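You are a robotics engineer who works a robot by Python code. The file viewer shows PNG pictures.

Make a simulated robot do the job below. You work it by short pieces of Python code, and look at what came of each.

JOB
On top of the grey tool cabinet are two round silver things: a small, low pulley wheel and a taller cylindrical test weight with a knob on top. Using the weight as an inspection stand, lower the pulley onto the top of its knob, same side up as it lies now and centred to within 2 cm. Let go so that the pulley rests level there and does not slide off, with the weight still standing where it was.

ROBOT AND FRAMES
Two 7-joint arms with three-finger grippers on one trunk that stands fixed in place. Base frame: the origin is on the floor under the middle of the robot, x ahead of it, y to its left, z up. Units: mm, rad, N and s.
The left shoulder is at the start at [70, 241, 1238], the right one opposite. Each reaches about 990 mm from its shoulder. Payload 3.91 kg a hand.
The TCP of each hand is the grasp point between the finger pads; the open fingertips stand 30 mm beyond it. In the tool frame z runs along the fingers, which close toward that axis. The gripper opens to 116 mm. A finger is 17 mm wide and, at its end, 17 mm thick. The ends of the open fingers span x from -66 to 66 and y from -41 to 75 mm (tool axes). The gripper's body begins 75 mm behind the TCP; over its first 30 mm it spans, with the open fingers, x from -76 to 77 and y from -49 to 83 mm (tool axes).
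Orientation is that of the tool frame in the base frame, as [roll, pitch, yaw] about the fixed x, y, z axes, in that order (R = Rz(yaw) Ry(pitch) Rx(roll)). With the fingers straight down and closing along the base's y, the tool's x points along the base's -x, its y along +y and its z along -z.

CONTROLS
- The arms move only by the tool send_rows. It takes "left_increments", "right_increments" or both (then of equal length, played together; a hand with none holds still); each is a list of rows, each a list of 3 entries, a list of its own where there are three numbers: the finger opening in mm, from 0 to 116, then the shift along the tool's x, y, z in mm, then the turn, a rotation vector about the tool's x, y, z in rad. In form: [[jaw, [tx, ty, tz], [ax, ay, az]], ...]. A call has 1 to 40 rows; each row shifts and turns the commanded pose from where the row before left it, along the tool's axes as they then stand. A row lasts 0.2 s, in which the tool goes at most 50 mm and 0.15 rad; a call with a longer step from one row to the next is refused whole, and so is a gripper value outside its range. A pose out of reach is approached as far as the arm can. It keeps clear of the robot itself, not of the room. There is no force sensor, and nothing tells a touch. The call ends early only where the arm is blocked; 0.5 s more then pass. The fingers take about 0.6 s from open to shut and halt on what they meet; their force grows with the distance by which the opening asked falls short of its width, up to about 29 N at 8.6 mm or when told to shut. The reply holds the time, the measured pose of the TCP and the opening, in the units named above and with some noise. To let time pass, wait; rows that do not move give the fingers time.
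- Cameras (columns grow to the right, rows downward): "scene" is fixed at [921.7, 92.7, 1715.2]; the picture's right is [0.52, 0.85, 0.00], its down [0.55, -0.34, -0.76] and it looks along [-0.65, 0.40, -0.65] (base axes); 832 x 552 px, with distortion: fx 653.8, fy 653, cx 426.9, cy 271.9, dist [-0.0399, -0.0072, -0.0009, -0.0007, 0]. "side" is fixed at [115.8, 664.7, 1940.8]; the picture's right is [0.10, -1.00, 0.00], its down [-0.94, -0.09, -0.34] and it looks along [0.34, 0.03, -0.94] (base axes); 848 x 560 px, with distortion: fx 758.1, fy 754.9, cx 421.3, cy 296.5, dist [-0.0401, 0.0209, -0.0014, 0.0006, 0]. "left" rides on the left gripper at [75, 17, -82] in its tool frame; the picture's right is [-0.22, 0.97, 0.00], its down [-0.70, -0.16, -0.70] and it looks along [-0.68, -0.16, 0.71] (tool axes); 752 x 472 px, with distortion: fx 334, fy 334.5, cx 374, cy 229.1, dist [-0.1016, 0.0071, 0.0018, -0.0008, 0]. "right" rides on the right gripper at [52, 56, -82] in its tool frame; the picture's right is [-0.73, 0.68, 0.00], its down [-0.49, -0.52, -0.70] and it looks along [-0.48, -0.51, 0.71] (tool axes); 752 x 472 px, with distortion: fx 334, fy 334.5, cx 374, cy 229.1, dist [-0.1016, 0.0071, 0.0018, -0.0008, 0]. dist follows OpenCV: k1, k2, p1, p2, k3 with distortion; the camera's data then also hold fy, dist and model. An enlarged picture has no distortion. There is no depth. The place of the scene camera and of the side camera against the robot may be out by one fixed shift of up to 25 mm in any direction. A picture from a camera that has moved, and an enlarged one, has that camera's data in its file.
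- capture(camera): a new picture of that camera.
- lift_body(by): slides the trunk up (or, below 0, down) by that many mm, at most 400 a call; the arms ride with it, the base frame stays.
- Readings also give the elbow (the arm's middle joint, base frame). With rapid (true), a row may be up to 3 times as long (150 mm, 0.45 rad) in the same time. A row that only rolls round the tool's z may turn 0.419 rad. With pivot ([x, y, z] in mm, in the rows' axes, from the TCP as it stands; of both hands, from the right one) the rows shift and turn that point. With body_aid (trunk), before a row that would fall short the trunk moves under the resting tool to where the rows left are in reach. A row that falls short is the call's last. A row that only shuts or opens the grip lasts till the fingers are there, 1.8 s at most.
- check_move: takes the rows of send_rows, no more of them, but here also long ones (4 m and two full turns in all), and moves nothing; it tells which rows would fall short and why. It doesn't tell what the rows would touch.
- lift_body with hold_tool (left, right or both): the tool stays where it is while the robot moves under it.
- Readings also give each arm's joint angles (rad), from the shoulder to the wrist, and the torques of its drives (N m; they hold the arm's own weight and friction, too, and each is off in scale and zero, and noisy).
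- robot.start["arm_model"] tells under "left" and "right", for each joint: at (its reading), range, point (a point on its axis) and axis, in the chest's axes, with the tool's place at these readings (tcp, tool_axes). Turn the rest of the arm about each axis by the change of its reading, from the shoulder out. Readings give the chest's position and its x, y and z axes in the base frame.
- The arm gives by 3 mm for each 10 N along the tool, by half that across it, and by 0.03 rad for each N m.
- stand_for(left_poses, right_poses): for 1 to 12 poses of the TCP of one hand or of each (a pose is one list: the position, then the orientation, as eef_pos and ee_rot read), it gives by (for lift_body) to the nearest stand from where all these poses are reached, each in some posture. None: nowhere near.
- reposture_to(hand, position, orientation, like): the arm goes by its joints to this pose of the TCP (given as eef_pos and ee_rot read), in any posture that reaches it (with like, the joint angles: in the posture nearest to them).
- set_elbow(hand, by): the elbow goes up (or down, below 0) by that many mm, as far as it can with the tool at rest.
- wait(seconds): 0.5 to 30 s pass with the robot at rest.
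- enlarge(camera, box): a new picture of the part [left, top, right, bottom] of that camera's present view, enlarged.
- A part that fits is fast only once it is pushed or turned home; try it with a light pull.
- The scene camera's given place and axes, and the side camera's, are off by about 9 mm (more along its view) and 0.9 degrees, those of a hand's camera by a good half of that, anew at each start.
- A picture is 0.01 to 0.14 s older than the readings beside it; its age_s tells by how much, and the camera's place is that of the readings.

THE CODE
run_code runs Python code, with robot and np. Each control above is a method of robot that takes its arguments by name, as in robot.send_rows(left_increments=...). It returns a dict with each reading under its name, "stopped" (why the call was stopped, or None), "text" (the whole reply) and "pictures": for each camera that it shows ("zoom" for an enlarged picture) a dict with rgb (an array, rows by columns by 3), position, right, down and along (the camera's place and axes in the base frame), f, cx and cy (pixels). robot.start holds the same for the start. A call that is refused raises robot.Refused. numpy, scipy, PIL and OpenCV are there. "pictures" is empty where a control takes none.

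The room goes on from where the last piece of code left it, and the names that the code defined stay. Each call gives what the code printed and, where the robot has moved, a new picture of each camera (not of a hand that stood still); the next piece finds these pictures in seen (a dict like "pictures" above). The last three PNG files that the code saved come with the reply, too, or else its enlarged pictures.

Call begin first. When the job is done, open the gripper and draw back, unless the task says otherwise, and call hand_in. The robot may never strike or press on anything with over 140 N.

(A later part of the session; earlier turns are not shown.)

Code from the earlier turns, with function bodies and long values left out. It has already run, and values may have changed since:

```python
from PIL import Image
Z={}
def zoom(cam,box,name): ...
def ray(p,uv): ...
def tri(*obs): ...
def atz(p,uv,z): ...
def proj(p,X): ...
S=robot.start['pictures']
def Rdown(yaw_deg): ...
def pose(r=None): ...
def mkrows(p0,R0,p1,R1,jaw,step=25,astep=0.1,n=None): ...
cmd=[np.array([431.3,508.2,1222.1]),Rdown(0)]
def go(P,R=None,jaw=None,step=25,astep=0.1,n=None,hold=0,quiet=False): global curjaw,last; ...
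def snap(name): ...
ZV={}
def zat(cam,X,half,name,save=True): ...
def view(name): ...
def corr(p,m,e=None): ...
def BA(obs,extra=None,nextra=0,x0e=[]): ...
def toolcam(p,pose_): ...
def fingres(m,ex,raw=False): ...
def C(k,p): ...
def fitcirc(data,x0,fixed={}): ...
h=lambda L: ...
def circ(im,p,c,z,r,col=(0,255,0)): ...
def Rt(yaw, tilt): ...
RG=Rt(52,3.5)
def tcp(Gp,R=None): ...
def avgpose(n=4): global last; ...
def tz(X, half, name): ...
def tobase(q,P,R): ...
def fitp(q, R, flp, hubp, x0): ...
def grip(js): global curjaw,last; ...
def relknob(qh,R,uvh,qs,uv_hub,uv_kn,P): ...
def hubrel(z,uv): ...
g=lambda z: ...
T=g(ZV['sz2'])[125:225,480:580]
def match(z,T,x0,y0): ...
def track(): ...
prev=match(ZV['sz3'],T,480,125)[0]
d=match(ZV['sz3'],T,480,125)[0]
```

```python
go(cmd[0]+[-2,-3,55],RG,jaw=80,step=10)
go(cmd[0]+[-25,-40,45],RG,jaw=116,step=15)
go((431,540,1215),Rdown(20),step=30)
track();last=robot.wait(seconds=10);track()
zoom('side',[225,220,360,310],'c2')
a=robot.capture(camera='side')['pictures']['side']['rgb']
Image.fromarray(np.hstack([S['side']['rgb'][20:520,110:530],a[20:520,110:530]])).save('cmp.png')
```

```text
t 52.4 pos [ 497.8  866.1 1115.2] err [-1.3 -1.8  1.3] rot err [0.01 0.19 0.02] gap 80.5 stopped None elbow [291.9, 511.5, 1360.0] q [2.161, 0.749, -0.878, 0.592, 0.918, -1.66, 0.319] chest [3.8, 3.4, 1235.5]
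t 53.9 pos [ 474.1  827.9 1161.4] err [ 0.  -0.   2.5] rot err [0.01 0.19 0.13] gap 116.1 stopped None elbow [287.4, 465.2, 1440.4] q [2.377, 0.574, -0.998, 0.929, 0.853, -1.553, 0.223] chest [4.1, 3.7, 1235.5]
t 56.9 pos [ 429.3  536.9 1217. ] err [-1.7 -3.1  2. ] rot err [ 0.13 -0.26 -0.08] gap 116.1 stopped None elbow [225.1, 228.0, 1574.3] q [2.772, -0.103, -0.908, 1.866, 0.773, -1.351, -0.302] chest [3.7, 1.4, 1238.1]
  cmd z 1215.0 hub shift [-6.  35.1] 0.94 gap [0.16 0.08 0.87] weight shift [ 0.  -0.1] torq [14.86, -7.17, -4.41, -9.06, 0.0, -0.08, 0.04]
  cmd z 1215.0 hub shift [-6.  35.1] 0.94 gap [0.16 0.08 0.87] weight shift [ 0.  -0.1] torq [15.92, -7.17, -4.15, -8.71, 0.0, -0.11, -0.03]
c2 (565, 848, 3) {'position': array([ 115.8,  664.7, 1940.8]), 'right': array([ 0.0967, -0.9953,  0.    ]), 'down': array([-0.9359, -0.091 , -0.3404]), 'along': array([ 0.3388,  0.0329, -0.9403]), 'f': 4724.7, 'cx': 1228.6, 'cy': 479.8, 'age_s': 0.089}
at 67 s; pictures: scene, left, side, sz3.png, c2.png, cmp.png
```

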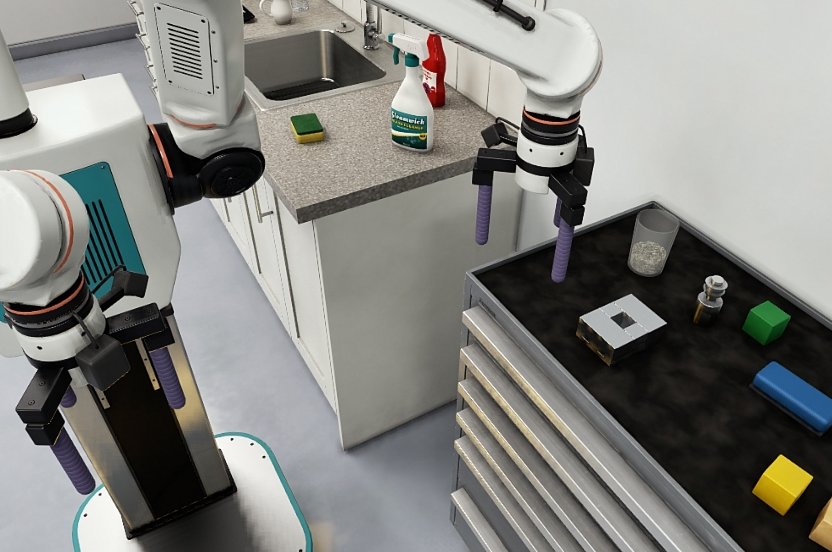

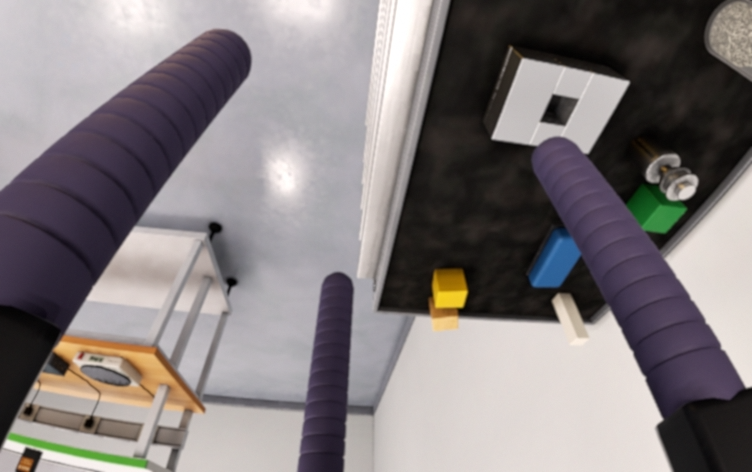

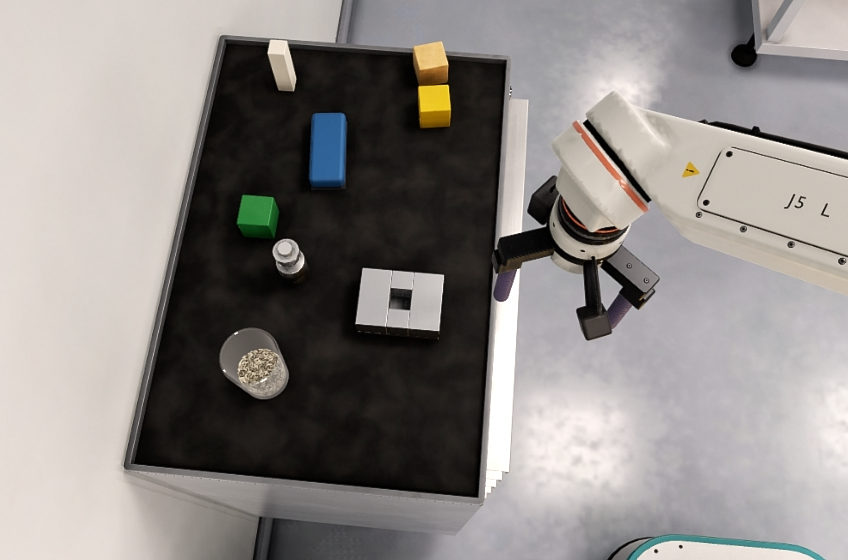

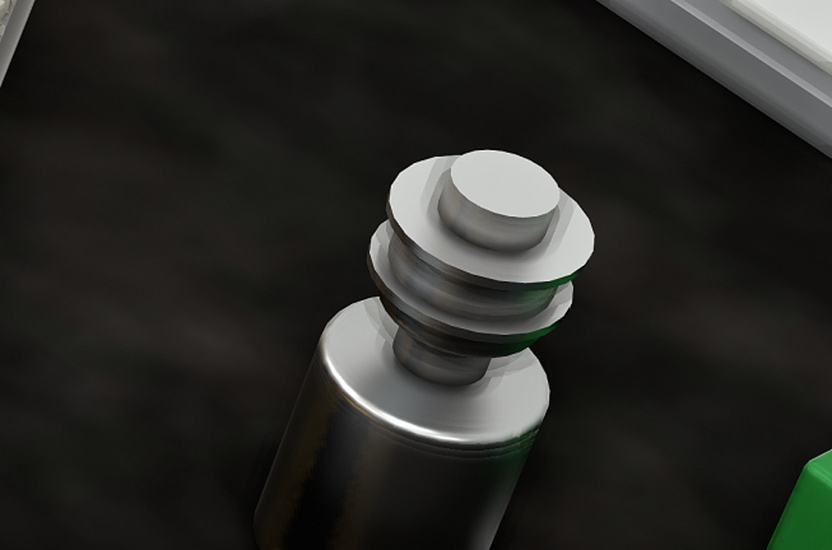

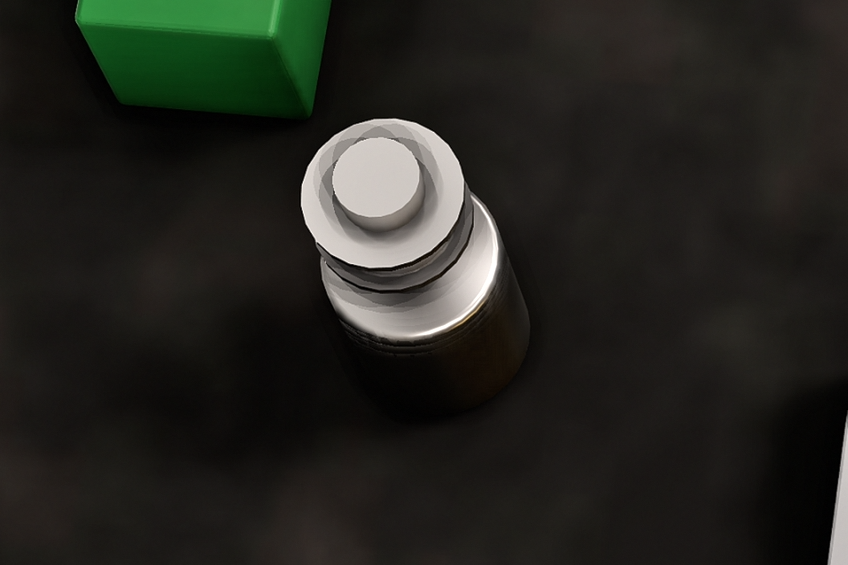

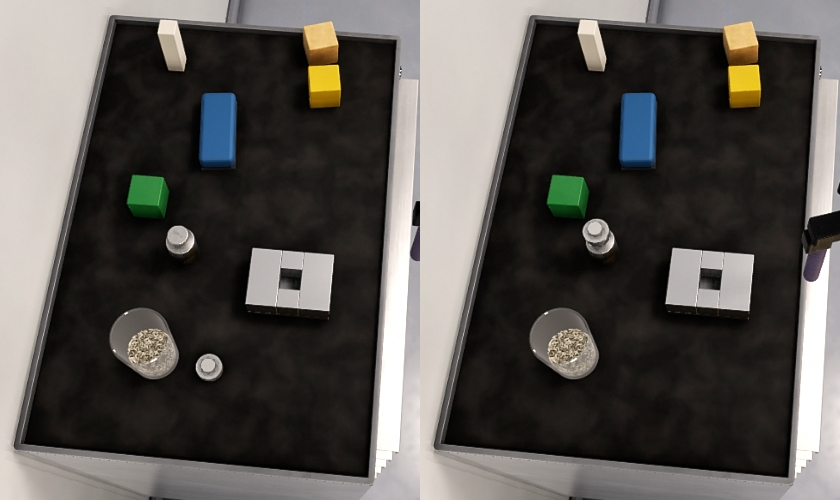

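```python
k=atz(Z['c'],(395,218),1011);hh=atz(Z['c2'],(377,177),1011+22)
print('hub offset from knob centre, mm',(hh-k)[:2].round(1))
```

```text
hub offset from knob centre, mm [-0.1  0.1]
at 67 s; pictures: none, as the robot has not moved
```

Request:
hand_in()

```text
Handed in.
```

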